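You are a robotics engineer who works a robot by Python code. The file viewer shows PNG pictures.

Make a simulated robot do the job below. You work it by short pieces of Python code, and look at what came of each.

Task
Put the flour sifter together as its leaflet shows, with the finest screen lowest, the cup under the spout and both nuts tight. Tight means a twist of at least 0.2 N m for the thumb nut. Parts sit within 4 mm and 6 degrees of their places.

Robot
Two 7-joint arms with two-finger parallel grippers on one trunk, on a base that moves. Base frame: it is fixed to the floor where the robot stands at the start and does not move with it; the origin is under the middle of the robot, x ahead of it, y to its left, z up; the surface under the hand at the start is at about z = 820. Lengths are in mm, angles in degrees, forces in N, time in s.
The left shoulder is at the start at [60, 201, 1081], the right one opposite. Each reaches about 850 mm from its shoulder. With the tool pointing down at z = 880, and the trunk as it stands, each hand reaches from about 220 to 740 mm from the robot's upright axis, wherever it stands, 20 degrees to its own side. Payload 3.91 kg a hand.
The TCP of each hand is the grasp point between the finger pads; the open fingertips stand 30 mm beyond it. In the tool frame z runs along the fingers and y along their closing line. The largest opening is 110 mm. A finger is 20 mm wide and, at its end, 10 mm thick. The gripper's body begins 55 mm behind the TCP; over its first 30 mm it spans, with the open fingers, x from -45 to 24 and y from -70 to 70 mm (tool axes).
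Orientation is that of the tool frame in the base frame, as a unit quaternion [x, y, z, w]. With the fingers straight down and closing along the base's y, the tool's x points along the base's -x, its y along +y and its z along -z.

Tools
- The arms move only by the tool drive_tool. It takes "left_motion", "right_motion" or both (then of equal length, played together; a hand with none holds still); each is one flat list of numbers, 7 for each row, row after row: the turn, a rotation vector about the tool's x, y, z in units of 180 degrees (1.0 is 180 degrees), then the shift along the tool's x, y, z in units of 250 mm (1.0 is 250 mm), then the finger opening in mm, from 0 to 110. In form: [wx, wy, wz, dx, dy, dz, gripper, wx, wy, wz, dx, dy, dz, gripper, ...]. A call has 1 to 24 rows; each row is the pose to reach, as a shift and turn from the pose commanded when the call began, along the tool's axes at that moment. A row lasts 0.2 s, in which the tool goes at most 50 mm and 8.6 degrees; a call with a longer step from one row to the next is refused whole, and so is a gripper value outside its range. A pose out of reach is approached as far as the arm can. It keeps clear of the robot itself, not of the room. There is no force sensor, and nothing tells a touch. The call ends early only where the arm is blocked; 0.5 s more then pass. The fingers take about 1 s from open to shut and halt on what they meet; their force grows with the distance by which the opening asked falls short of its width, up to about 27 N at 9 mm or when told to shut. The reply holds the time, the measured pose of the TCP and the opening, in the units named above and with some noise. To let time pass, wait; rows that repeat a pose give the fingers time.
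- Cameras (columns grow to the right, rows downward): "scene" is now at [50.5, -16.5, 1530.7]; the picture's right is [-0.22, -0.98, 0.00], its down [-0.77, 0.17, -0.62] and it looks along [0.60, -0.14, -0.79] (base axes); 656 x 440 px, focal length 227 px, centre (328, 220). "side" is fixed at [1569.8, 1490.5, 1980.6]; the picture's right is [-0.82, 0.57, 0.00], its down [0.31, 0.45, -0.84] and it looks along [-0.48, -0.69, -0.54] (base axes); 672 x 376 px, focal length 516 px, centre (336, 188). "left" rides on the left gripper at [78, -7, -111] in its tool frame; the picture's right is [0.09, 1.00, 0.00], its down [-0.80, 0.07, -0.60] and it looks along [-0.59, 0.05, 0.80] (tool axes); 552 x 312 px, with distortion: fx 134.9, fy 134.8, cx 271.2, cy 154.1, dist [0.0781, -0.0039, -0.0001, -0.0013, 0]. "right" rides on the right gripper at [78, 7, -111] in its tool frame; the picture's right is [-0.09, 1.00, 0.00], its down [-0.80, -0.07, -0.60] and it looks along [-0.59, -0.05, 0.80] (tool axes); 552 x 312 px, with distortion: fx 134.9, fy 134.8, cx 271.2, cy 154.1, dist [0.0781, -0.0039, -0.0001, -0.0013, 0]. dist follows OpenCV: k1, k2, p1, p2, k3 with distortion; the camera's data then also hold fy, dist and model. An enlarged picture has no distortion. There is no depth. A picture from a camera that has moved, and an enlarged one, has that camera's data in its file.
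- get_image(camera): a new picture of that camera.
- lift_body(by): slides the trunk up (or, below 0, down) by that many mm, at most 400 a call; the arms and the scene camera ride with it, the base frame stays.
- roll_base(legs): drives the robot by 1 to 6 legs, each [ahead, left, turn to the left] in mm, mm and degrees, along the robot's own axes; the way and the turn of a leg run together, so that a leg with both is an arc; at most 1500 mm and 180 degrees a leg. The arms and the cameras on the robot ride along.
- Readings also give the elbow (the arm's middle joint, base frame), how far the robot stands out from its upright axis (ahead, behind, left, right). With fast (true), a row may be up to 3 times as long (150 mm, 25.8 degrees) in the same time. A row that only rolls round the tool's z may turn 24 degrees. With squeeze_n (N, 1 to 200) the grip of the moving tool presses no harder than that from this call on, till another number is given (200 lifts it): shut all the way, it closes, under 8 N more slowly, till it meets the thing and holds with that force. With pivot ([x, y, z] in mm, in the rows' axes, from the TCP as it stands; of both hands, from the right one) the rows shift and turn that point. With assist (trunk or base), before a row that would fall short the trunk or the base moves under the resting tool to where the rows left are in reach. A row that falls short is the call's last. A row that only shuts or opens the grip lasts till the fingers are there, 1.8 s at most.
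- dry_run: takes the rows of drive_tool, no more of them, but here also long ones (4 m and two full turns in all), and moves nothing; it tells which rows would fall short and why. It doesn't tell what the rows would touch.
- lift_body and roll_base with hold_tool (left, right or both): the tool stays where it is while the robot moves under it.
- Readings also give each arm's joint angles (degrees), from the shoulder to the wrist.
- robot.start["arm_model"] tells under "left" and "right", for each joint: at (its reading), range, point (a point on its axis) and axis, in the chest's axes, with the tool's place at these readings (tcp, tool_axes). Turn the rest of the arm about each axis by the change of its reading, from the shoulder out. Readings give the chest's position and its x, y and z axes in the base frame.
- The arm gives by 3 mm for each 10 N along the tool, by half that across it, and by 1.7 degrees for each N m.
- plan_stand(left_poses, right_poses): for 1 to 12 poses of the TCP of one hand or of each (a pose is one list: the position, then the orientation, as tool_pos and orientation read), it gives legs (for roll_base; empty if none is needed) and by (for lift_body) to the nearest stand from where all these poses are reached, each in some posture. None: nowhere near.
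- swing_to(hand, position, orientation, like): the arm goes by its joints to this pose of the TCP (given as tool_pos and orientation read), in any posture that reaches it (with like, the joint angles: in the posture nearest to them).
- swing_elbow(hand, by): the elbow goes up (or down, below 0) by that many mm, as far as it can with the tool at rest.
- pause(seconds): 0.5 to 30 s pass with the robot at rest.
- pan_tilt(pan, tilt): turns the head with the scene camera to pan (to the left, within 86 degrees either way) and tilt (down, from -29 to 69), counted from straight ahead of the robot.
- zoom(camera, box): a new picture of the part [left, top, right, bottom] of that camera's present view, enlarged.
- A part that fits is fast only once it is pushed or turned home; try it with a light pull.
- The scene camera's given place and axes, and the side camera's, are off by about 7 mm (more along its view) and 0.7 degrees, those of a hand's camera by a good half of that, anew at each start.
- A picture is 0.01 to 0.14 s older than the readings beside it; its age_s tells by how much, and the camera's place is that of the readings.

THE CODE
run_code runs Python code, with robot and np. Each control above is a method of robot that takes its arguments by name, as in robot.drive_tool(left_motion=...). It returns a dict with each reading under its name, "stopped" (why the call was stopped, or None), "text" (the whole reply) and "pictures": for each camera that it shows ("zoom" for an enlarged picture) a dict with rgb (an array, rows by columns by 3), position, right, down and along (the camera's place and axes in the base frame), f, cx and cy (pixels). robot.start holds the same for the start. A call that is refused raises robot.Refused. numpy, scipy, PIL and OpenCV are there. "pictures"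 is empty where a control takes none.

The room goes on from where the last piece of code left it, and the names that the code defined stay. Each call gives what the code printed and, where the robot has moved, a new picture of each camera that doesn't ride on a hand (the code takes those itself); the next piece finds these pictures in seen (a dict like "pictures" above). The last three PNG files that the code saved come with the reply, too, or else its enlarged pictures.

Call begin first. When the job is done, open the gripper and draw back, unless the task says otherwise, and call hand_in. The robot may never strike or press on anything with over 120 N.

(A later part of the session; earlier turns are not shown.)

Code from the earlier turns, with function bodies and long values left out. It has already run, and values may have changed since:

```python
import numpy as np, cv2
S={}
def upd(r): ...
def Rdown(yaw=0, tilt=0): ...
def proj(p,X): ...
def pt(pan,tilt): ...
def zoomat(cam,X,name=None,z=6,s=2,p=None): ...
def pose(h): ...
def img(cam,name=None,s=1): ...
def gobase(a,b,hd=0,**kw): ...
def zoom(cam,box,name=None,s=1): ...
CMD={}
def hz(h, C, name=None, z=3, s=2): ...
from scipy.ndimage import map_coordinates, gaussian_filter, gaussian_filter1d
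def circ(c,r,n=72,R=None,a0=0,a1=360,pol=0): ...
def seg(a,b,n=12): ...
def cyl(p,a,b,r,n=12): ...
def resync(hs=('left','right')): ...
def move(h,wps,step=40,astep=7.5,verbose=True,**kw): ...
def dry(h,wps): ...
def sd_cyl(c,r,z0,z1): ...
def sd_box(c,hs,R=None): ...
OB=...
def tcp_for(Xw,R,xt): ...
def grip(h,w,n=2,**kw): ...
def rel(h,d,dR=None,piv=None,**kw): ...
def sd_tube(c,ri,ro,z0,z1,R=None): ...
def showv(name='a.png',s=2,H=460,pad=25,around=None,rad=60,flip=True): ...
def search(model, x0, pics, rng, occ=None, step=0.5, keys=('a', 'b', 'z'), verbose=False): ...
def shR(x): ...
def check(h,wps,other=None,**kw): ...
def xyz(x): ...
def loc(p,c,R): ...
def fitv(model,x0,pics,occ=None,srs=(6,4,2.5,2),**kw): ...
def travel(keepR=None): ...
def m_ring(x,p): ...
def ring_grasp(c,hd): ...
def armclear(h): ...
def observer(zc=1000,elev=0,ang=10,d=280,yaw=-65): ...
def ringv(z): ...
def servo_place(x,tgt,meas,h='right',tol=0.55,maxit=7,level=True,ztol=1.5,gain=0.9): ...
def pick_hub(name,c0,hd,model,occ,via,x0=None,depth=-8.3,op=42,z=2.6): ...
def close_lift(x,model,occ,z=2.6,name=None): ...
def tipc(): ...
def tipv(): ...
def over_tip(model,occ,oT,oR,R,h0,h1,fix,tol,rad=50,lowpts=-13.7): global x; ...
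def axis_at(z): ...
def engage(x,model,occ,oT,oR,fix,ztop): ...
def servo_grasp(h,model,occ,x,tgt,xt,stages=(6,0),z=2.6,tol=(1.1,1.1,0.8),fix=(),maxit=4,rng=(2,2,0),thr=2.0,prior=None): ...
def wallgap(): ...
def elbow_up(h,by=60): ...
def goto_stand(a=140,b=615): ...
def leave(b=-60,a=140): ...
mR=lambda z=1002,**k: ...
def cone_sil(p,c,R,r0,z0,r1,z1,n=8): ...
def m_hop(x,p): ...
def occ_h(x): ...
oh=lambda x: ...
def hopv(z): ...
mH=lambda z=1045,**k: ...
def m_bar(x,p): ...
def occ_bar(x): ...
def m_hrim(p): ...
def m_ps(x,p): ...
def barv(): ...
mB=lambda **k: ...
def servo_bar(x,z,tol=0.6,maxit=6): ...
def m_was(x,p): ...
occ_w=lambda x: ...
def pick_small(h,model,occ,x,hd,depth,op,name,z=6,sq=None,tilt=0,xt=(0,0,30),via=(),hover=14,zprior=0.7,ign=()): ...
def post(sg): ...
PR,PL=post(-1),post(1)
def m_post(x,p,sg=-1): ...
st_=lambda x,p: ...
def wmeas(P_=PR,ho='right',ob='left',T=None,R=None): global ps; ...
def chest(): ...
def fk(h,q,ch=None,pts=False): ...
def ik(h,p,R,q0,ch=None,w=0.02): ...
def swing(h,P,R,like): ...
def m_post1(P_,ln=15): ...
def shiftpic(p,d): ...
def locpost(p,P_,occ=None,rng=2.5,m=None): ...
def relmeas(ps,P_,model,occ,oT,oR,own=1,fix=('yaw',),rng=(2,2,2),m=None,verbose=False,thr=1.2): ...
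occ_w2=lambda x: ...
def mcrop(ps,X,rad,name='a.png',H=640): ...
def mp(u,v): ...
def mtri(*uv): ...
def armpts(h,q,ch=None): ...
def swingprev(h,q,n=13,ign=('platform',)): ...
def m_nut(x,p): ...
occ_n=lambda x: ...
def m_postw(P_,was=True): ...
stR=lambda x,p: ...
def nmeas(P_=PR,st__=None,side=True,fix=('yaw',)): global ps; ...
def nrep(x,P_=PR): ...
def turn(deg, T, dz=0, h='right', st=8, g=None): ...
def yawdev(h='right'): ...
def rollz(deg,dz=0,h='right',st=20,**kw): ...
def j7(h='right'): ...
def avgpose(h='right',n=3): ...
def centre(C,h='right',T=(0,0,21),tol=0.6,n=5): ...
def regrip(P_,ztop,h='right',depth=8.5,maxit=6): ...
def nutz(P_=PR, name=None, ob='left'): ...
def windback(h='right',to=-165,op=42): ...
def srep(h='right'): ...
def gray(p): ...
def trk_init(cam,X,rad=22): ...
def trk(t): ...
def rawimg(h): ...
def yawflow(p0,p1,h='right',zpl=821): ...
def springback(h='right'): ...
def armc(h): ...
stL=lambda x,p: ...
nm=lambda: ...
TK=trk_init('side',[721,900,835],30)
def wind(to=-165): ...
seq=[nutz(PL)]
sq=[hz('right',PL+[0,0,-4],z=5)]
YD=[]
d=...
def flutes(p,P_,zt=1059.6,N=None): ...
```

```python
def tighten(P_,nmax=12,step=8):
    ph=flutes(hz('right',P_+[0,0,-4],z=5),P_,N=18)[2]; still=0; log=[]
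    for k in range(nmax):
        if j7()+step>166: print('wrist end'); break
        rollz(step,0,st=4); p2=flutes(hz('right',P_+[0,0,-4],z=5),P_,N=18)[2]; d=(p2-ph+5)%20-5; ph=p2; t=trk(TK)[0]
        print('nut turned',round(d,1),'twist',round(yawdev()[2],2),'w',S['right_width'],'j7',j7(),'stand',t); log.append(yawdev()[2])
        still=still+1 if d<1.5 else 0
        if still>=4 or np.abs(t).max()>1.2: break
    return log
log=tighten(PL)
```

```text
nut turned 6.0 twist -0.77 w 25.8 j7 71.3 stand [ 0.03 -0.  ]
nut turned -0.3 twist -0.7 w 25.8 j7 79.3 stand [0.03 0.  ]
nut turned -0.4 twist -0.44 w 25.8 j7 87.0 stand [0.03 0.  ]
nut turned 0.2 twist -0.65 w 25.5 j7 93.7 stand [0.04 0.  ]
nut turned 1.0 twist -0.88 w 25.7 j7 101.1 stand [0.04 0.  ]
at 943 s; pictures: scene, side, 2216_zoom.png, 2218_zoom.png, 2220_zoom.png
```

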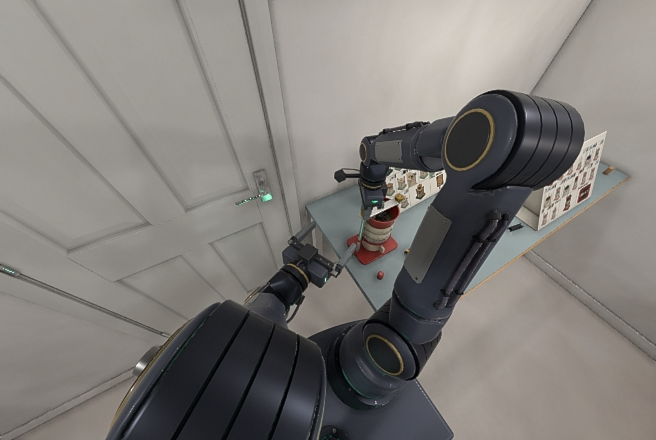

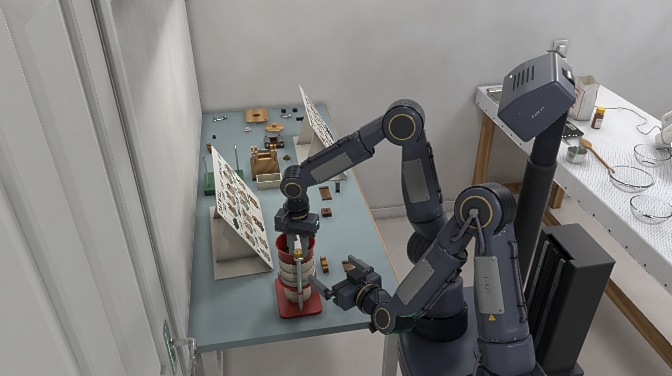

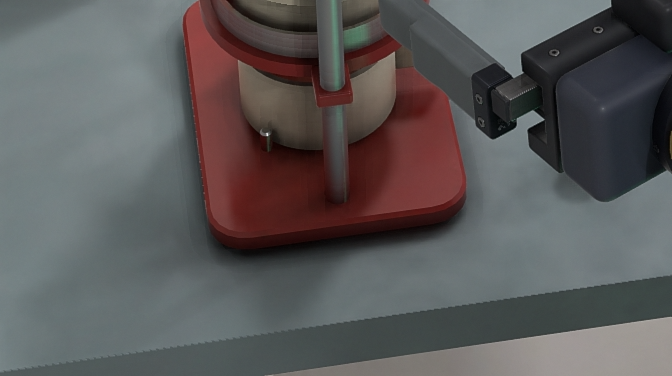

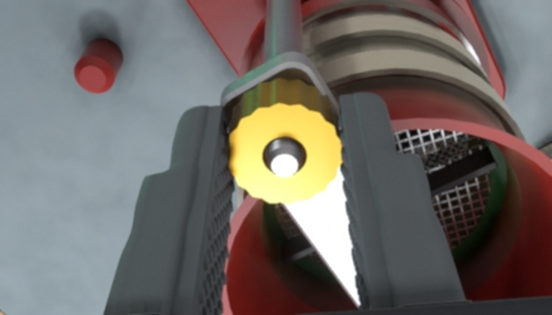

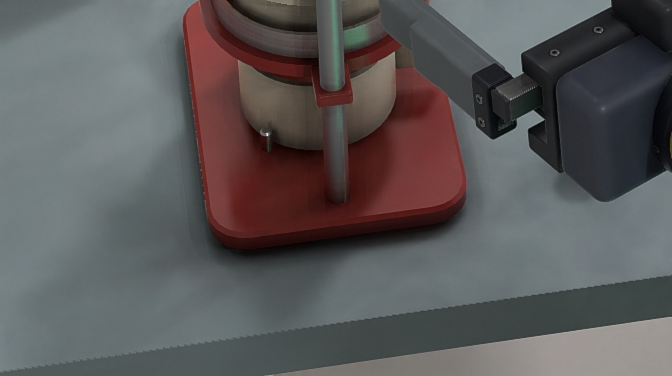

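```python
pp=springback(); OB['nutL']=sd_cyl(PL[:2],13.6,1046,1060)
rel('right',[0,0,45],verbose=False); rollz(-110,st=22)
Rv=CMD['right'][1]
WR=[(PR+[0,0,62],Rv,42),(PR+[0,0,19],Rv,42)]
b=check('right',WR,lim=6,ign=('postR','bar')); t=dry('right',WR); print(t)
if 'every' not in t or min([v[0] for v in b.values()]+[99])<4: raise SystemExit
move('right',WR[:1]); armc('right'); move('right',[(PR+[0,0,36],Rv,42)],verbose=False); upd(robot.pause(seconds=0.5))
x,f=servo_grasp('right',m_nut,occ_n,dict(a=PR[0],b=PR[1],z=1059.8),np.array([0,0,-8.5]),[0,0,30],stages=(12,),z=4,rng=(4,4,0),prior={'z':(1059.8,0.4)})
rel('right',[0,0,-12],verbose=False)
x=regrip(PR,1059.8,maxit=4); srep()
log=tighten(PR,nmax=14); pp=springback(); rel('right',[0,0,45])
mcrop([hz('left',[720,830,1050],z=3),zoomat('side',[720,830,1050],z=6)],np.array([720,830,1050.]),95,H=640)
```

```text
right width 41.8 dev [ 0.9 -1.3 -1.2]
reading [0.07 0.15 0.62] joints [0.06 0.03 0.57] picture (world axes) (array([ 0.04,  0.08, -0.57,  0.34, -0.09,  0.55]), 73, 297)
clear
every row is in reach
right p=[ 720.5  760.7 1123.7] z=[-0.001  0.006 -1.   ] y=[0.123 0.992 0.006] w=41.8 j=[ 13.  16. -28.  85.  -8.  68. -30.]
arm [('postR', 142), ('shaft', 145), ('nutR', 146)] elbow [ 489.  939. 1444.]
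12 [ 0.39 -0.49 -3.63] {'a': 722.2, 'b': 761.6, 'z': 1059.1}
12 [ 0.39  0.18 -0.6 ] {'a': 721.0, 'b': 761.6, 'z': 1059.3}
0 [-0.47  0.13 -2.84] {'a': 722.7, 'b': 760.7, 'z': 1059.6}
0 [-0.34 -0.31 -0.73] {'a': 721.2, 'b': 761.6, 'z': 1059.5}
right width 25.8 dev [ 1.2  0.3 -0.8]
[ 721.4  760.6 1080.6] dev [ 1.2  0.3 -0.8] [ 0.05 -0.25 -0.15] j7 -31.3 w 25.8
nut turned 7.0 twist -0.72 w 25.8 j7 -24.2 stand [-0.01 -0.  ]
nut turned 8.3 twist -0.84 w 25.8 j7 -16.7 stand [ 0.03 -0.  ]
nut turned 8.2 twist -0.59 w 25.8 j7 -9.8 stand [0.04 0.  ]
nut turned 7.6 twist -0.74 w 25.8 j7 -2.5 stand [ 0.04 -0.  ]
nut turned 8.0 twist -0.63 w 25.8 j7 4.9 stand [ 0.01 -0.01]
nut turned 6.6 twist -0.61 w 26.0 j7 12.7 stand [-0.01 -0.  ]
nut turned 0.8 twist -0.56 w 26.0 j7 19.8 stand [0.04 0.  ]
nut turned 1.0 twist -0.54 w 25.6 j7 27.3 stand [0.04 0.  ]
nut turned 3.3 twist -0.66 w 25.8 j7 34.3 stand [0.04 0.  ]
nut turned 2.3 twist -1.05 w 25.8 j7 41.5 stand [-0.01 -0.  ]
nut turned 1.3 twist -0.34 w 26.3 j7 49.0 stand [0.04 0.  ]
nut turned -1.7 twist -0.34 w 25.9 j7 56.4 stand [0.04 0.  ]
nut turned 0.8 twist -0.54 w 25.7 j7 63.4 stand [0.04 0.  ]
nut turned 0.1 twist -0.81 w 25.8 j7 70.5 stand [0.04 0.01]
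right width 41.7 dev [-0.1  0.1 -0.1]
reading [-0.04  0.11  0.72] joints [-0.05  0.12  0.66] picture (world axes) (array([ 0.01, -0.44, -0.67, -1.43, -1.52, -0.41]), 42, 453)
right p=[ 722.3  758.9 1125.5] z=[ 0.  0. -1.] y=[ 0.873 -0.488  0.   ] w=41.7 j=[ -5.  21. -54.  84.   3.  68.  73.]
at 965 s; pictures: scene, side, a.png
```

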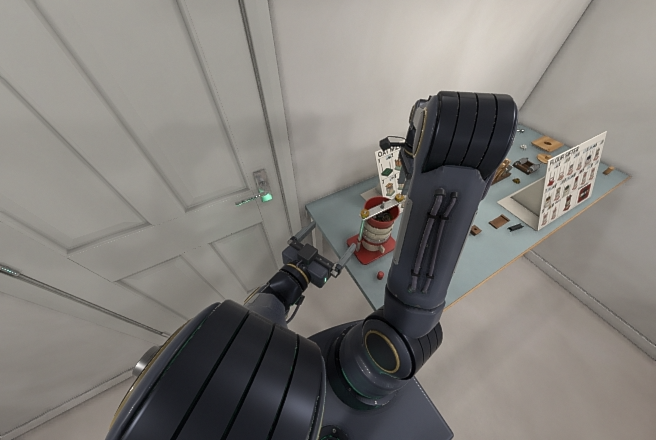

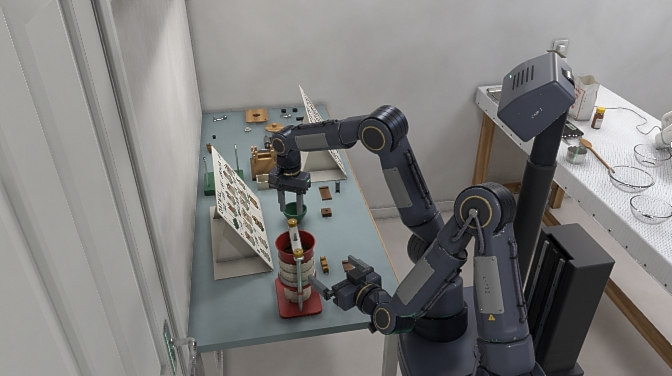

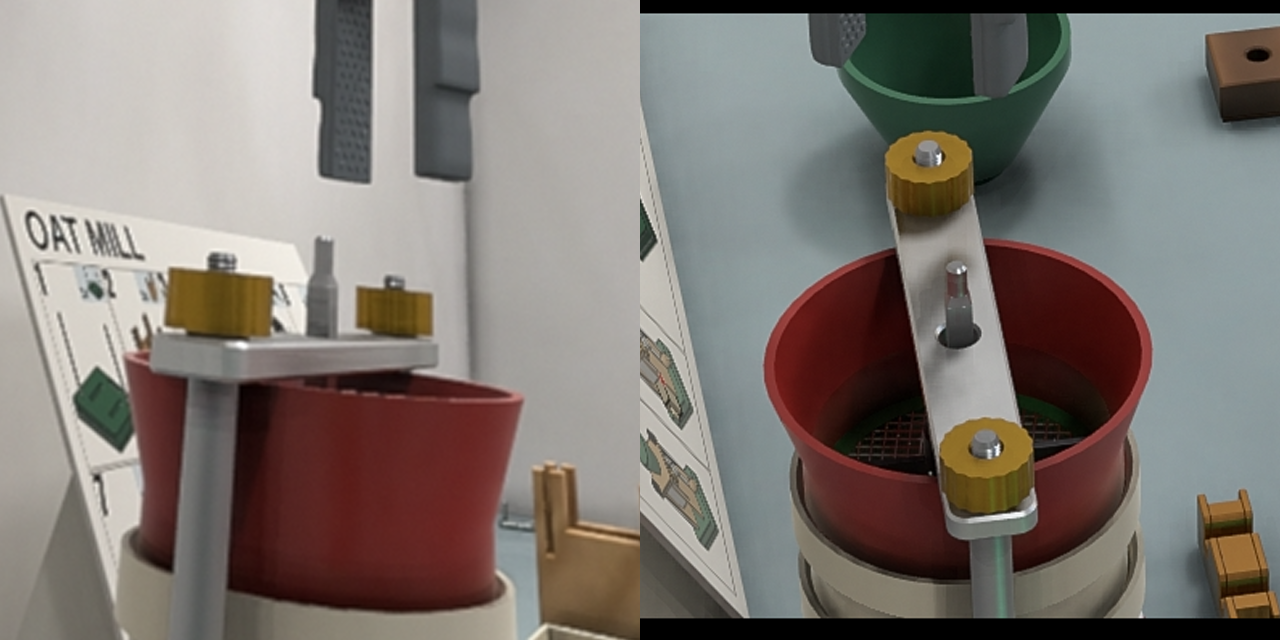

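```python
def retighten(P_,nmax=14,j7s=-40):
    Rv=CMD['right'][1]; move('right',[(P_+[0,0,64],Rv,42)]); armc('right'); rollz(-(j7()-j7s),st=22); Rv=CMD['right'][1]
    move('right',[(P_+[0,0,38],Rv,42)],verbose=False); upd(robot.pause(seconds=0.5))
    x,f=servo_grasp('right',m_nut,occ_n,dict(a=P_[0],b=P_[1],z=1059.8),np.array([0,0,-9]),[0,0,30],stages=(12,),z=4,rng=(4,4,0),prior={'z':(1059.8,0.4)})
    rel('right',[0,0,-12],verbose=False)
    x=regrip(P_,1059.8,maxit=4,depth=9.5); srep()
    log=tighten(P_,nmax=nmax); pp=springback(); rel('right',[0,0,45])
retighten(PL,nmax=18)
mcrop([hz('left',PL-[0,0,8],z=6)],PL-[0,0,10],26,H=460)
```

```text
right p=[ 721.3  900.2 1128.1] z=[-0.001 -0.001 -1.   ] y=[ 0.872 -0.49  -0.001] w=41.7 j=[-33.  12. -56. 102. -10.  64. 101.]
arm [('postL', 147), ('shaft', 149), ('nutL', 151)] elbow [ 456.  987. 1470.]
12 [  1.97  -0.77 -10.7 ] {'a': 723.1, 'b': 900.6, 'z': 1059.3}
12 [-0.81 -0.69  1.8 ] {'a': 721.9, 'b': 899.8, 'z': 1058.8}
12 [-0.03  0.01 -1.1 ] {'a': 722.5, 'b': 900.4, 'z': 1059.2}
12 [-0.73  0.66  0.31] {'a': 723.1, 'b': 900.3, 'z': 1059.1}
0 [-1.62  0.7   0.8 ] {'a': 723.2, 'b': 900.5, 'z': 1059.3}
0 [-0.03 -0.11  0.15] {'a': 721.7, 'b': 900.0, 'z': 1058.8}
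right width 26.1 dev [ 0.8  1.1 -0.4]
[ 721.7  900.8 1080.3] dev [ 0.8  1.1 -0.4] [-0.    0.   -0.18] j7 -38.3 w 26.1
nut turned 0.2 twist -0.61 w 25.7 j7 -31.2 stand [0.04 0.01]
nut turned -0.2 twist -0.88 w 25.6 j7 -24.0 stand [0.03 0.02]
nut turned -0.1 twist -0.94 w 25.9 j7 -16.5 stand [0.03 0.02]
nut turned 0.1 twist -0.55 w 25.9 j7 -8.6 stand [0.02 0.02]
right width 42.2 dev [ 0.2 -0.4 -1.2]
reading [ 0.09 -0.51  0.11] joints [ 0.25 -0.31  0.07] picture (world axes) (array([-0.27, -0.14, -0.23,  0.2 , -1.35, -1.28]), 151, 439)
right p=[ 721.2  899.9 1125.9] z=[ 0.004  0.    -1.   ] y=[0.17  0.986 0.001] w=42.2 j=[-22.   9. -43. 103. -14.  64.  -5.]
at 978 s; pictures: scene, side, a.png
```

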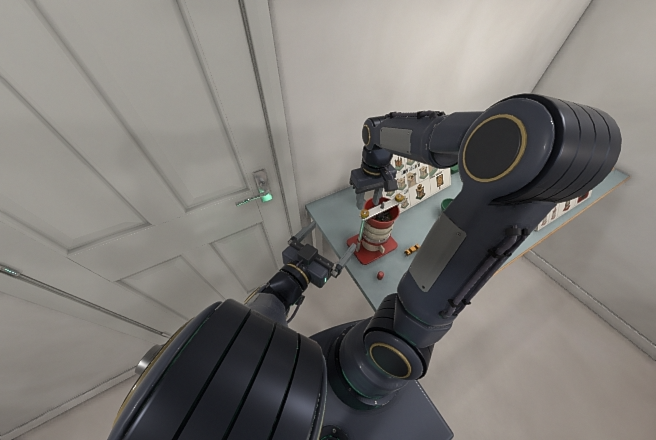

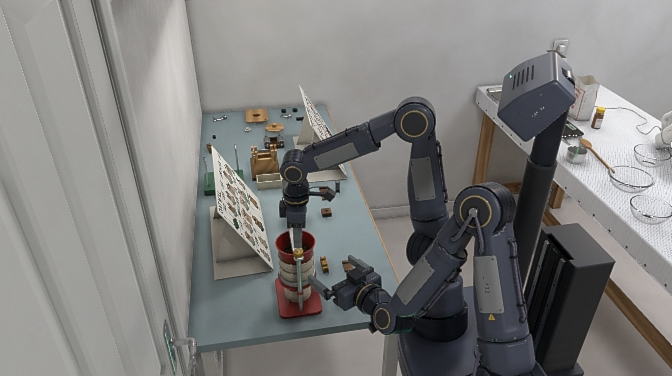

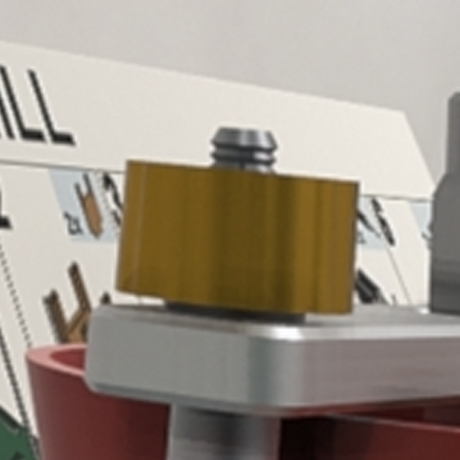

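```python
resync(['left'])
WL=[([642,1202,1160],Rdown(-58,68),110),([700,1450,1200],Rdown(-38,48),110),([720,1640,1190],Rdown(-10,30),110)]
print(dry('left',WL))
for w in WL:
    move('left',[w])
    if armc('left')<60: raise SystemExit
WR=[([720,920,1200],Rdown(-5,0),42),([720,1080,1200],Rdown(0,10),42)]
b=check('right',WR,lim=20); t=dry('right',WR); print(t)
if b or 'every' not in t: raise SystemExit
move('right',WR); armc('right')
gobase(60,1270); gobase(60,620); pt(0,52)
```

```text
every row is in reach
left p=[ 642.  1201.2 1158.6] z=[ 0.489 -0.788 -0.373] y=[ 0.85   0.527 -0.   ] w=109.9 j=[-104.   27.  -70.  144.  137.   41. -146.]
arm [('nutL', 392), ('bar', 394), ('postL', 398)] elbow [ 361. 1437. 1482.]
left p=[ 700.8 1451.  1198.3] z=[ 0.584 -0.46  -0.668] y=[ 0.617  0.787 -0.002] w=109.9 j=[-104.   36. -133.  131.   64.   62.  -99.]
arm [('wall', 365), ('table', 558), ('bar', 592)] elbow [ 349. 1384. 1468.]
left p=[ 723.  1638.4 1188.6] z=[ 0.488 -0.089 -0.868] y=[ 0.174  0.985 -0.003] w=109.9 j=[ -72.   29. -123.  112.   44.   59.  -78.]
arm [('wall', 328), ('table', 558), ('bar', 592)] elbow [ 450. 1423. 1478.]
clear
every row is in reach
right p=[ 718.6 1080.2 1204. ] z=[ 0.175  0.002 -0.985] y=[-0.003  1.     0.002] w=42.2 j=[-42.   0. -23. 108. -23.  70.  25.]
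arm [('postL', 271), ('nutL', 271), ('bar', 282)] elbow [ 400.  957. 1464.]
base [ 5.4200e+01  1.2742e+03 -1.0000e-01] None [419.0, 287.0, 445.0, 386.0]
base [6.480e+01 5.985e+02 5.000e-01] None [420.0, 287.0, 446.0, 385.0]
at 992 s; pictures: scene, side
```

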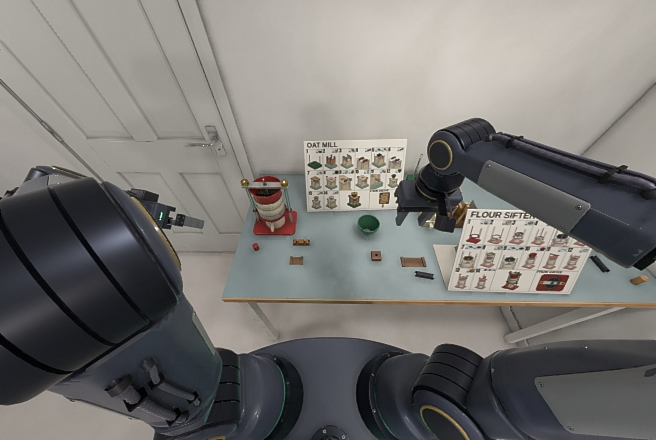

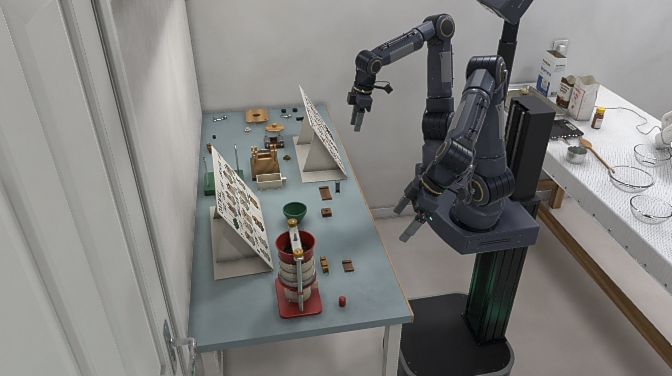

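```python
Pn,Rn=CMD['left']; Pn=Pn+[10,0,10]
q,e=ik('left',Pn,Rn,[30,5,10,112,10,50,-40]); print(np.round(q),e); w=swingprev('left',q)
q0=np.array(S['left_joint angles']); print([np.round(fk('left',q0+(q-q0)*t)[0]).tolist() for t in np.linspace(0,1,6)])
if min(w)>100: swing('left',Pn,Rn,q)
gobase(70,30); print(wallgap())
pt(0,50); sc=img('scene')
```

```text
[ 33.  -9.   9. 109.   2.  47. -40.] 0.001949470642983191
arm (289, 'funnel', np.float64(0.42)) hand (220, 'funnel', np.float64(0.58)) other arm axis dist 399
[[446.0, 970.0, 1189.0], [446.0, 964.0, 1117.0], [445.0, 956.0, 1089.0], [450.0, 957.0, 1102.0], [455.0, 966.0, 1143.0], [458.0, 973.0, 1198.0]]
left p=[ 456.9  972.4 1199.9] z=[ 0.497 -0.086 -0.863] y=[ 0.164  0.986 -0.003] w=109.9 j=[ 32. -10.   8. 109.   2.  48. -40.] elbow [  77.  886. 1470.] dev [-0.6 -0.9  1.4]
base [78.2 56.5  1. ] None [428.0, 287.0, 447.0, 385.0]
257
at 1001 s; pictures: scene, side
```

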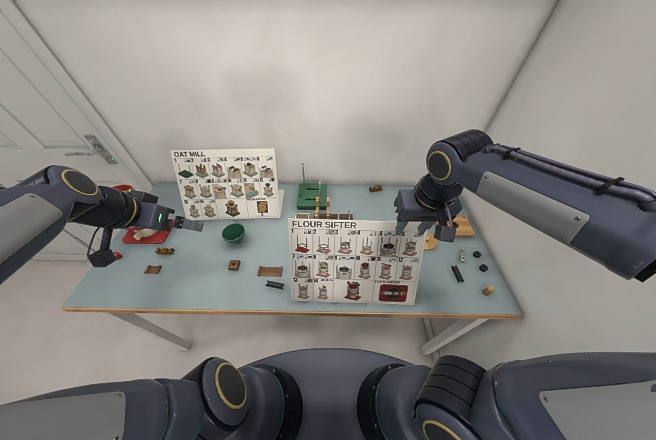

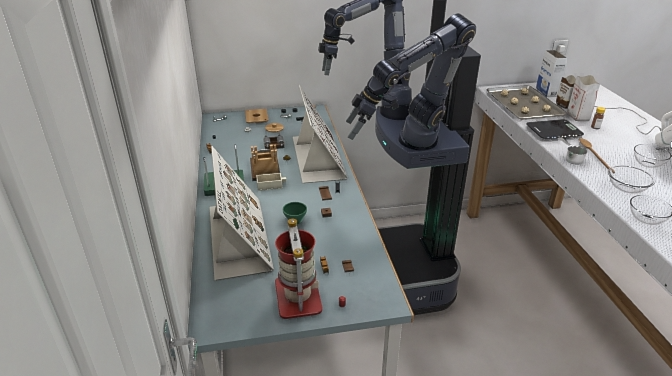

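```python
def zbox(cam,u,v,z=6,name=None,s=2):
    W,H=(656,440) if cam=='scene' else (672,376); w,h=W/z/2,H/z/2
    return zoom(cam,[u-w,v-h,u+w,v+h],name,s)
zbox('scene',338,290,8,'a.png',2); zbox('scene',385,290,8,'b.png',2)
pc=zbox('scene',466,258,8,'c.png',2)
```

```text
at 1001 s; pictures: a.png, b.png, c.png
```

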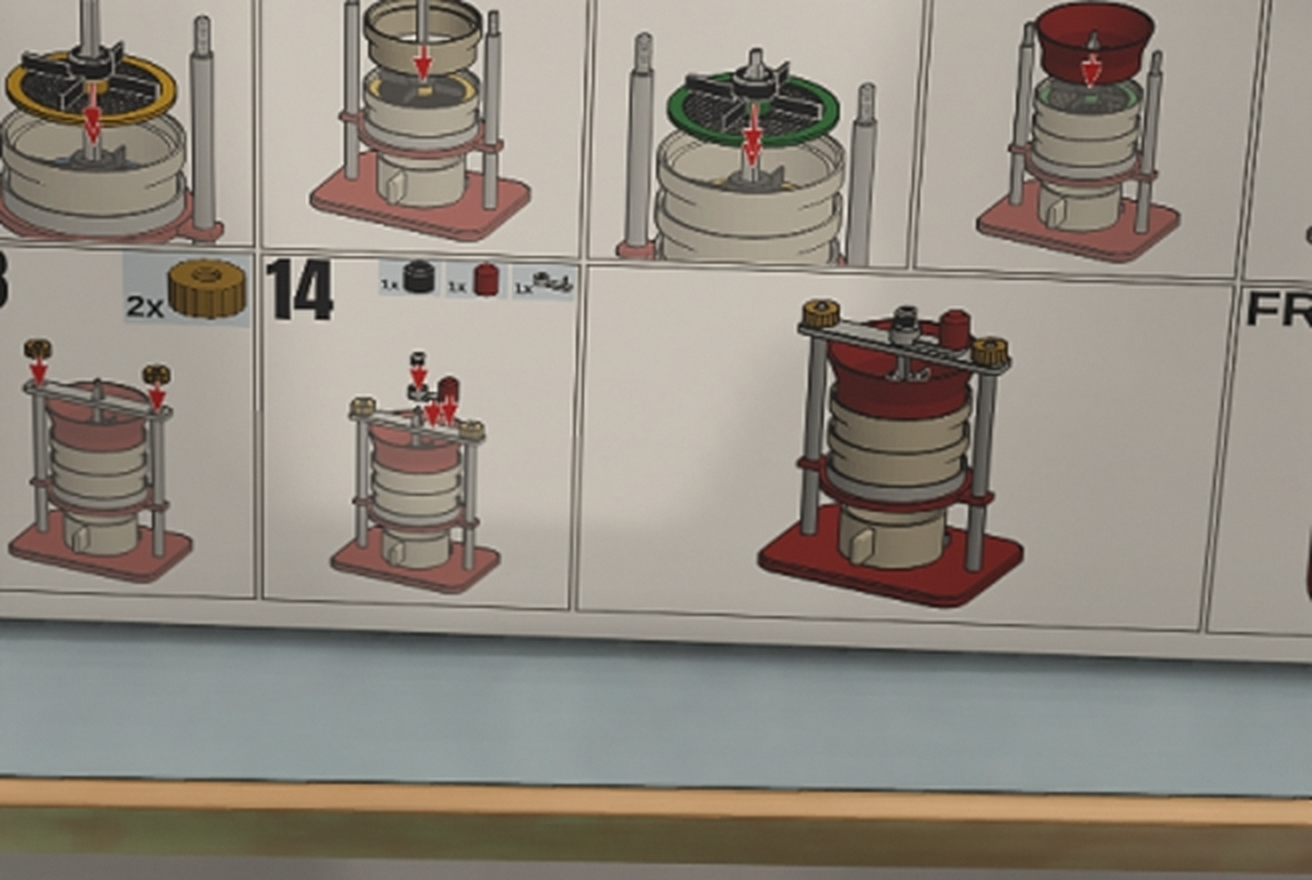

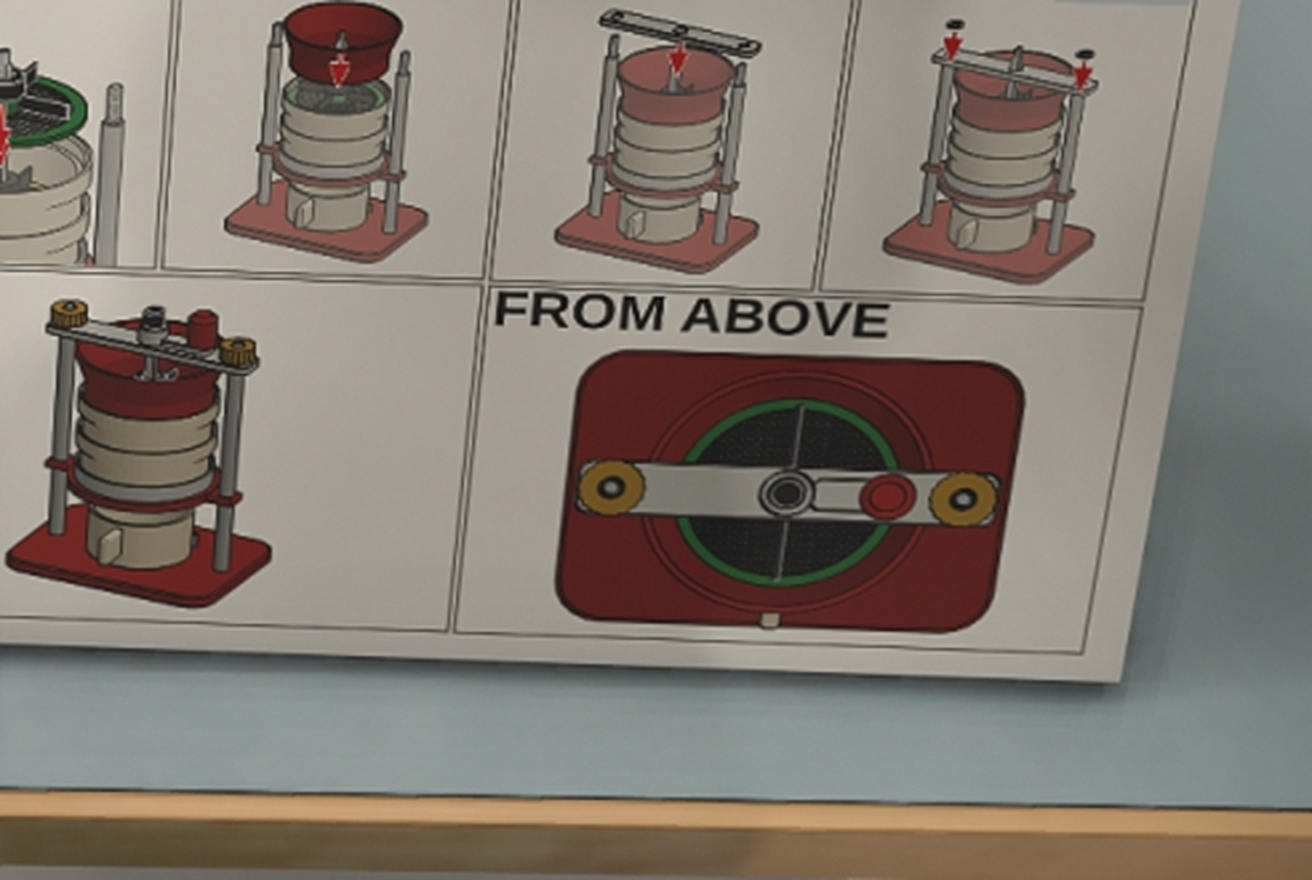

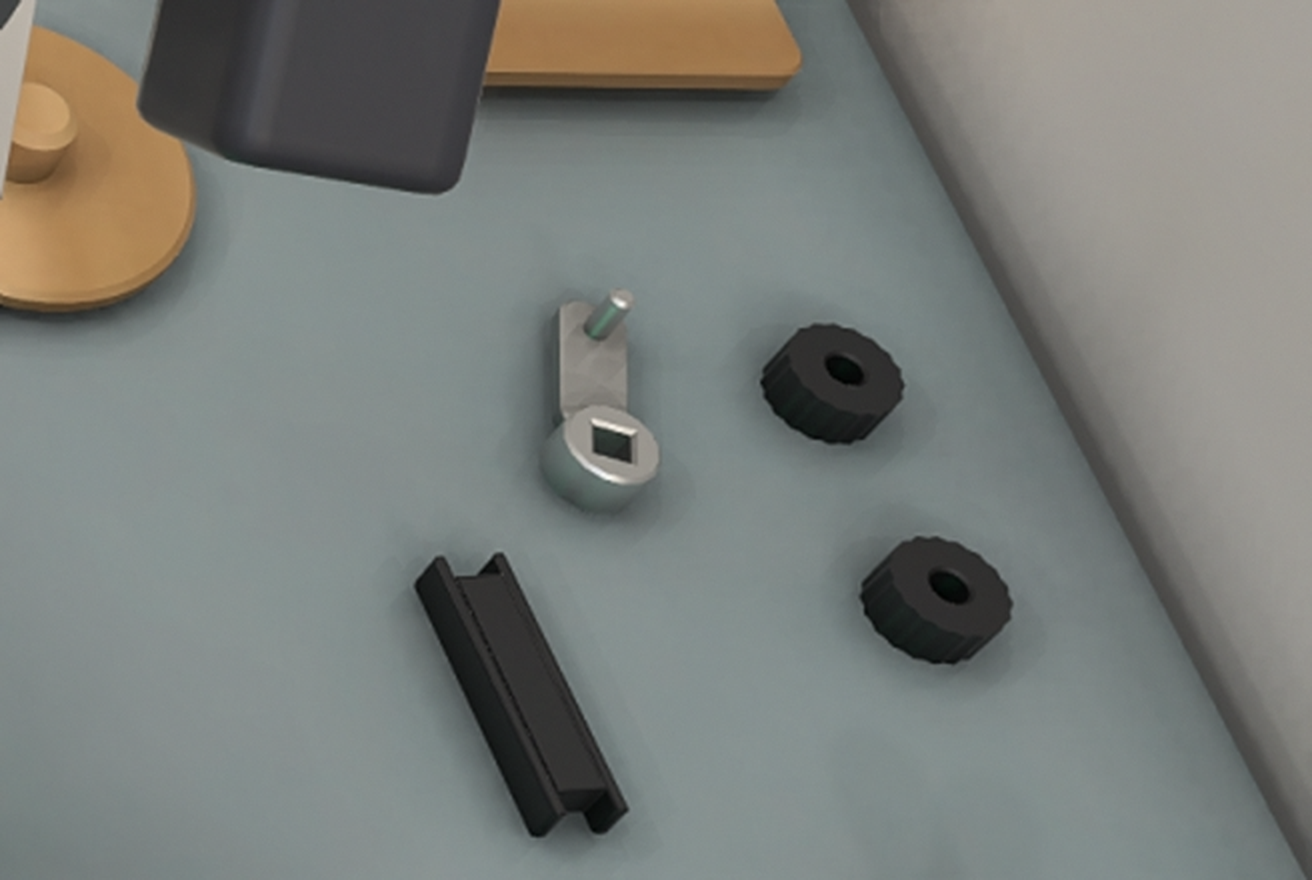

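```python
c=np.array([605,-475,828.]); ps=[zoomat('scene',c,z=6),zoomat('side',c,z=6)]
mcrop(ps,c,45,H=640)
```

```text
at 1001 s; pictures: a.png
```

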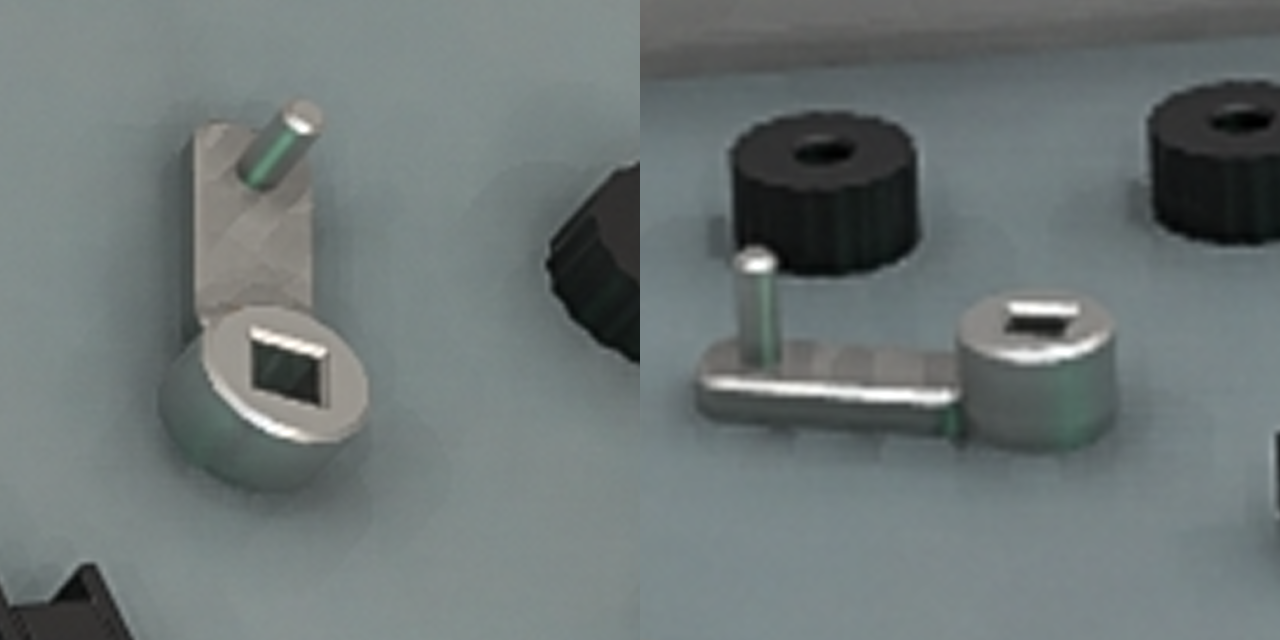

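```python
Hh,r1=mtri((287,372),(1037,323)); Pt_,r2=mtri((303,115),(756,257)); Pb_,r3=mtri((258,173),(762,363)); print(Hh,r1,Pt_,r2,Pb_,r3)
print('yaw',np.degrees(np.arctan2(*(Pt_-Hh)[1::-1])),np.linalg.norm((Pt_-Hh)[:2]))
CG=dict(ro=10.7,t=13.0,sq=4.7,L=40.0,w=8.0,ta=6.0,hp=21.5,rp=2.7,e=47.5)
def m_crk(x,p):
    g=dict(CG); g.update(x); R=shR(x); c=xyz(x); W=lambda a,b,z:c+R.apply([a,b,z]); f,el=loc(p,c,R); q=R.inv().apply(p['position']-c); t=g['t']; za=-t+g['ta']
    L=[circ(W(0,0,-.4),g['ro']-.2,36,R) if el>10 else circ(W(0,0,-.2),g['ro']-.6,14,R,a0=f-70,a1=f+70),circ(W(0,0,-t+.3),g['ro']-.2,14,R,a0=f-75,a1=f+75)]+cyl(p,W(0,0,-1.5),W(0,0,-t+1.5),g['ro'],5)
    if el>18:
        s=g['sq']
        L+=[seg(W(sg*s,-s+1,0),W(sg*s,s-1,0),5) for sg in(1,-1)]+[seg(W(-s+1,sg*s,0),W(s-1,sg*s,0),5) for sg in(1,-1)]
    for sg in(1,-1):
        near=sg*q[1]>g['w']
        L+=[seg(W(13,sg*g['w'],(-t+.3) if near else za-.4),W(g['e']-4,sg*g['w'],(-t+.3) if near else za-.4),14)]
    L+=cyl(p,W(g['L'],0,za+2),W(g['L'],0,-t+g['hp']-1.5),g['rp'],8)
    f2,el2=loc(p,W(g['L'],0,-t+g['hp']),R)
    L+=[circ(W(g['L'],0,-t+g['hp']-.2),g['rp']-.5,6,R,a0=f2+120,a1=f2+240)]
    return L
def occ_k(x):
    R=shR(x); c=xyz(x); g=CG
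    return [sd_tube(c,0,g['ro']-.8,-g['t']+.5,-.9,R),sd_box(c+R.apply([g['e']/2,0,-g['t']+g['ta']/2]),[g['e']/2-.7,g['w']-.6,g['ta']/2-.7],R),sd_tube(c+R.apply([g['L'],0,0]),0,g['rp']-.7,-g['t']+1,-g['t']+g['hp']-1,R)]
xk=dict(a=Hh[0],b=Hh[1],z=Hh[2],yaw=float(np.degrees(np.arctan2(*(Pt_-Hh)[1::-1]))))
y=fitv(m_crk,dict(xk,**{k:CG[k] for k in CG if k!='e'}),ps,occ_k,srs=(3,2,1.5),prior={k:(CG[k],1.5) for k in CG if k!='e'})
showv('a.png',s=5,around=xyz(y)+[18,-5,-5],rad=40,H=640)
```

```text
[ 594.97083811 -465.32637717  830.93908836] [0.22, 0.22] [ 632.65824184 -478.49844009  838.31801063] [0.19, 0.19] [ 632.9386614  -479.3854051   822.01534714] [0.26, 0.26]
yaw -19.264947926683394 39.92297135225648
{'a': 595.15, 'b': -465.31, 'z': 830.5, 'yaw': -20.12, 'ro': 11.05, 't': 11.99, 'sq': 4.28, 'L': 40.19, 'w': 7.02, 'ta': 4.51, 'hp': 19.64, 'rp': 3.05} | inl ['107/130', '97/130'] med [0.23 0.3 ]
at 1001 s; pictures: a.png
```

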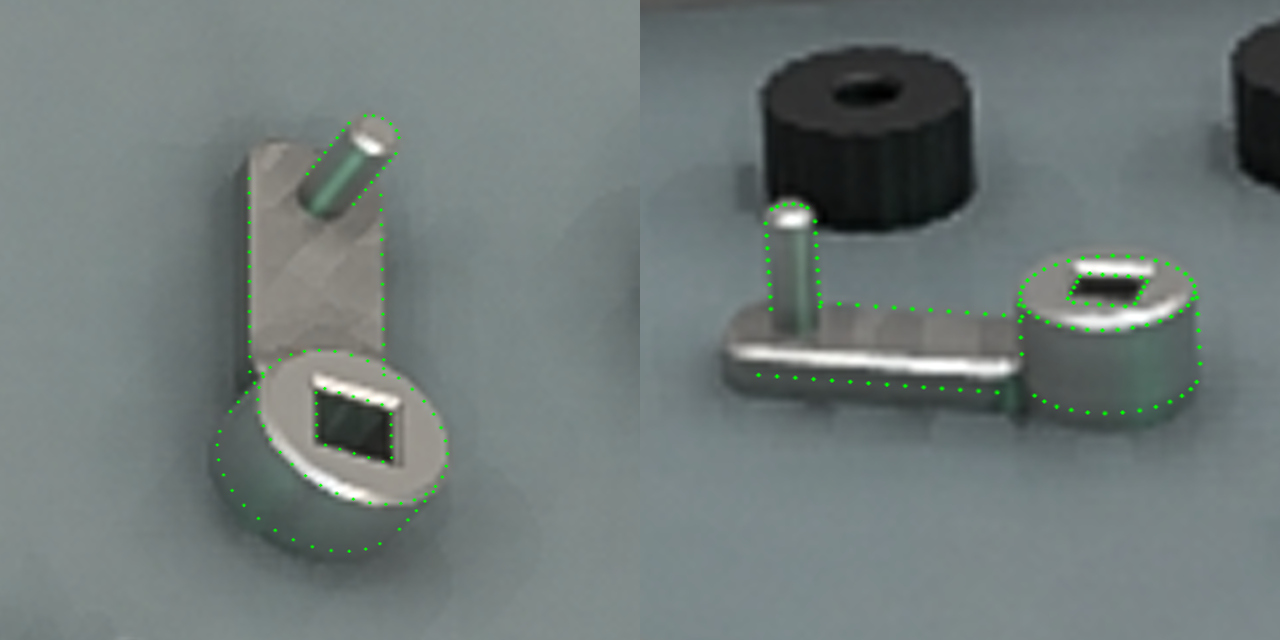

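```python
CG.update(ro=11.05,t=13.0,sq=4.3,L=40.1,w=7.3,ta=5.8,hp=20.6,rp=3.0)
xk=dict(a=595.15,b=-465.3,z=831.0,yaw=-20.1)
gobase(160,30); print(wallgap())
Ra=Rdown(-20); Pa=tcp_for(xyz(xk)+[0,0,-9.5],Ra,(0,0,30))
WR=[([560,-360,1180],Rdown(-15,5),38),([590,-450,1050],Ra,38),(Pa+[0,0,70],Ra,38)]
b=check('right',WR+[(Pa,Ra,38)],lim=30,ign=('table','crank')); t=dry('right',WR+[(Pa,Ra)]); print(t)
if min([v[0] for v in b.values()]+[99])<12 or 'every' not in t: raise SystemExit
for w in WR:
    move('right',[w])
    if armc('right')<42: break
upd(robot.pause(seconds=0.5))
ps=[hz('right',xyz(xk)+[15,-5,0],z=5),zoomat('side',xyz(xk),z=6),zoomat('scene',xyz(xk),z=6)]
mcrop(ps,xyz(xk)+[15,-5,0],45,H=460)
```

```text
base [156.3  25.1  -0.2] None [429.0, 287.0, 446.0, 385.0]
226
{('finger', 'bn1'): (25.0, [595.0, -465.0, 863.0])}
every row is in reach
right p=[ 557.5 -358.4 1179.7] z=[ 0.083 -0.014 -0.996] y=[0.256 0.967 0.008] w=38.0 j=[-21.   6. -39.  95. -15.  70.   0.]
arm [('rwall', 177), ('leafS', 203), ('table', 312)] elbow [ 245. -275. 1468.]
right p=[ 588.9 -448.5 1047.8] z=[-0.     0.006 -1.   ] y=[0.342 0.94  0.006] w=38.0 j=[  3.  30. -40.  86.   3.  58. -19.]
arm [('rwall', 83), ('leafS', 176), ('crank', 286)] elbow [ 378. -285. 1419.]
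right p=[ 596.  -463.2  920.2] z=[ 0.002  0.004 -1.   ] y=[0.344 0.939 0.004] w=38.0 j=[ 15.  44. -33.  86.  10.  43. -24.]
arm [('rwall', 69), ('leafS', 154), ('crank', 158)] elbow [ 442. -317. 1355.]
at 1007 s; pictures: scene, side, a.png
```

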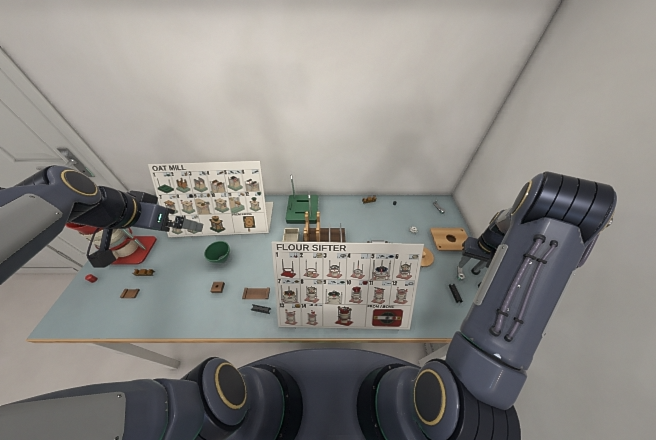

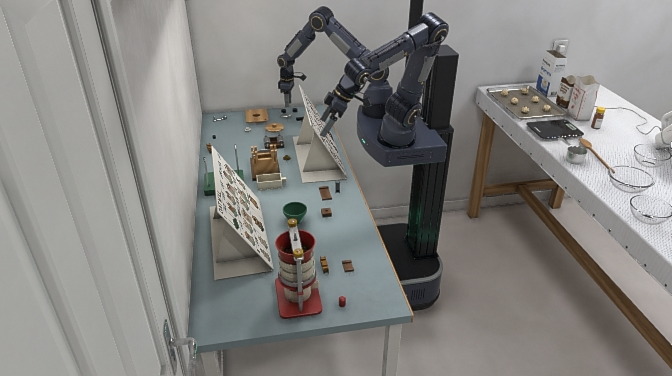

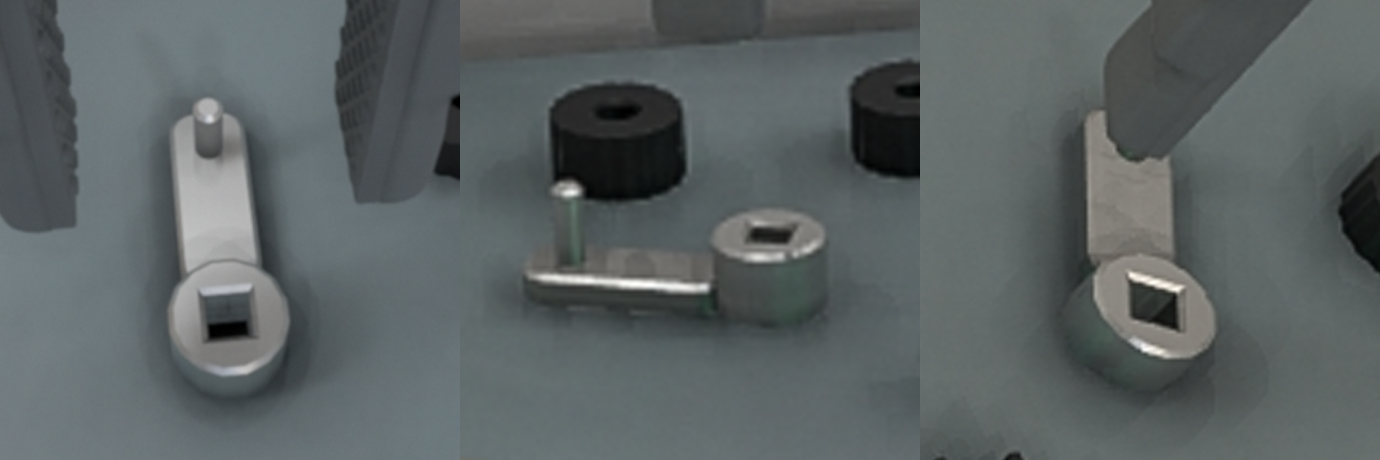

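```python
CG.update(sq=5.0)
x0=search(m_crk,xk,ps[:1],(4,4,0),occ_k)
y=fitv(m_crk,dict(x0,**{k:CG[k] for k in CG if k!='e'}),ps,occ_k,srs=(4,3,2,1.5),jit=(0.15,1.2),prior={k:(CG[k],0.7) for k in CG if k!='e'})
showv('b.png',s=4,around=xyz(y)+[18,-5,-5],rad=40,H=460)
CG.update({k:y[k] for k in CG if k!='e'}); xk={k:y[k] for k in('a','b','z','yaw')}
x,f=pick_small('right',m_crk,occ_k,xk,xk['yaw'],-9.3,38,'crank',z=4,zprior=0.5,hover=14); armc('right')
showv('a.png',s=3,around=xyz(x)+[15,-5,0],rad=42)
```

```text
{'a': 592.63, 'b': -462.06, 'z': 835.19, 'yaw': -19.99, 'ro': 11.2, 't': 14.88, 'sq': 4.05, 'L': 39.95, 'w': 7.2, 'ta': 6.95, 'hp': 22.07, 'rp': 2.93} | inl ['85/130', '93/130', '69/130'] med [0.34 0.29 0.26]
clear
right p=[ 593.8 -459.6  878.9] z=[ 0.002  0.004 -1.   ] y=[0.342 0.94  0.004] w=38.0 j=[ 18.  48. -31.  86.  11.  38. -25.]
arm clear rwall 71 elbow [ 456. -322. 1331.]
{'a': 593.31, 'b': -462.51, 'z': 835.18, 'yaw': -19.86} | inl ['67/130'] med [0.46]
12.3 [ -1.52  -3.22 -11.12] {'a': 593.3, 'b': -462.5, 'z': 835.2, 'yaw': -19.8}
0 [  0.81   0.43 -12.61] {'a': 591.1, 'b': -462.4, 'z': 835.1, 'yaw': -19.7}
0 [0.28 1.66 0.59] {'a': 592.8, 'b': -462.4, 'z': 834.7, 'yaw': -19.9}
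0 [ 0.8  -0.4  -1.63] {'a': 593.3, 'b': -463.1, 'z': 834.6, 'yaw': -19.8}
0 [-1.61  0.22  0.28] {'a': 592.4, 'b': -462.9, 'z': 834.3, 'yaw': -19.9}
arm [('rwall', 69), ('crank', 94), ('chan', 106)] elbow [ 464. -329. 1315.]
at 1012 s; pictures: scene, side, b.png, a.png
```

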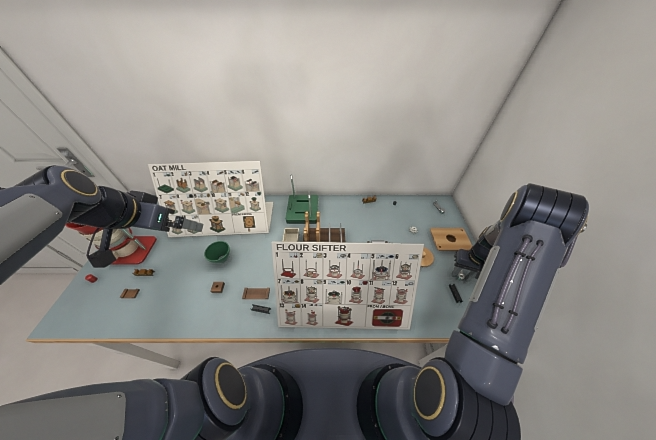

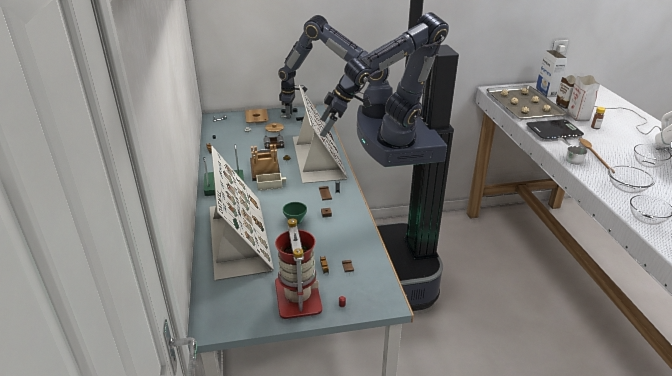

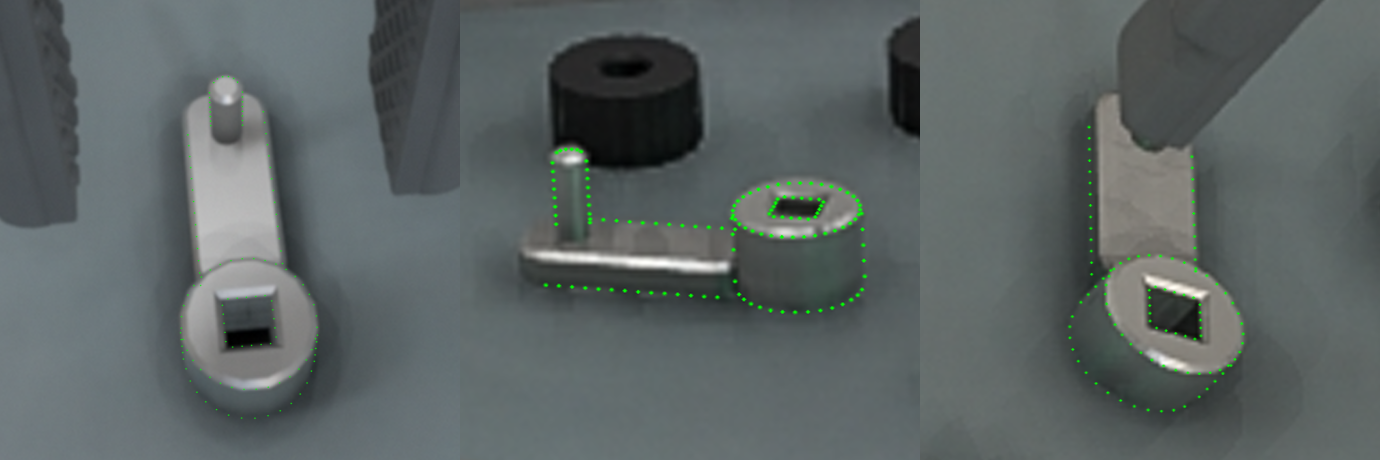

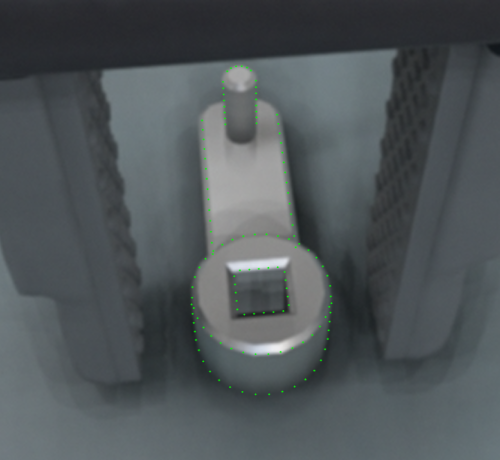

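```python
rel('right',[-1.3,0.3,-0.5],verbose=False)
CG.update(t=14.6,sq=4.2)
x,kT,kR=close_lift(x,m_crk,occ_k,z=4,name='crank')
showv('a.png',s=3,around=xyz(x)+[15,-5,0],rad=42)
```

```text
right width 20.8 dev [-0.7 -0.7  1.4]
{'a': 590.96, 'b': -461.27, 'z': 865.11, 'yaw': -19.24, 'rx': 2.63, 'ry': -0.88} | inl ['65/130', '29/130'] med [0.43 0.2 ]
[-1.80904870e-02  3.71342727e-01  2.07343501e+01]
at 1015 s; pictures: scene, side, a.png
```

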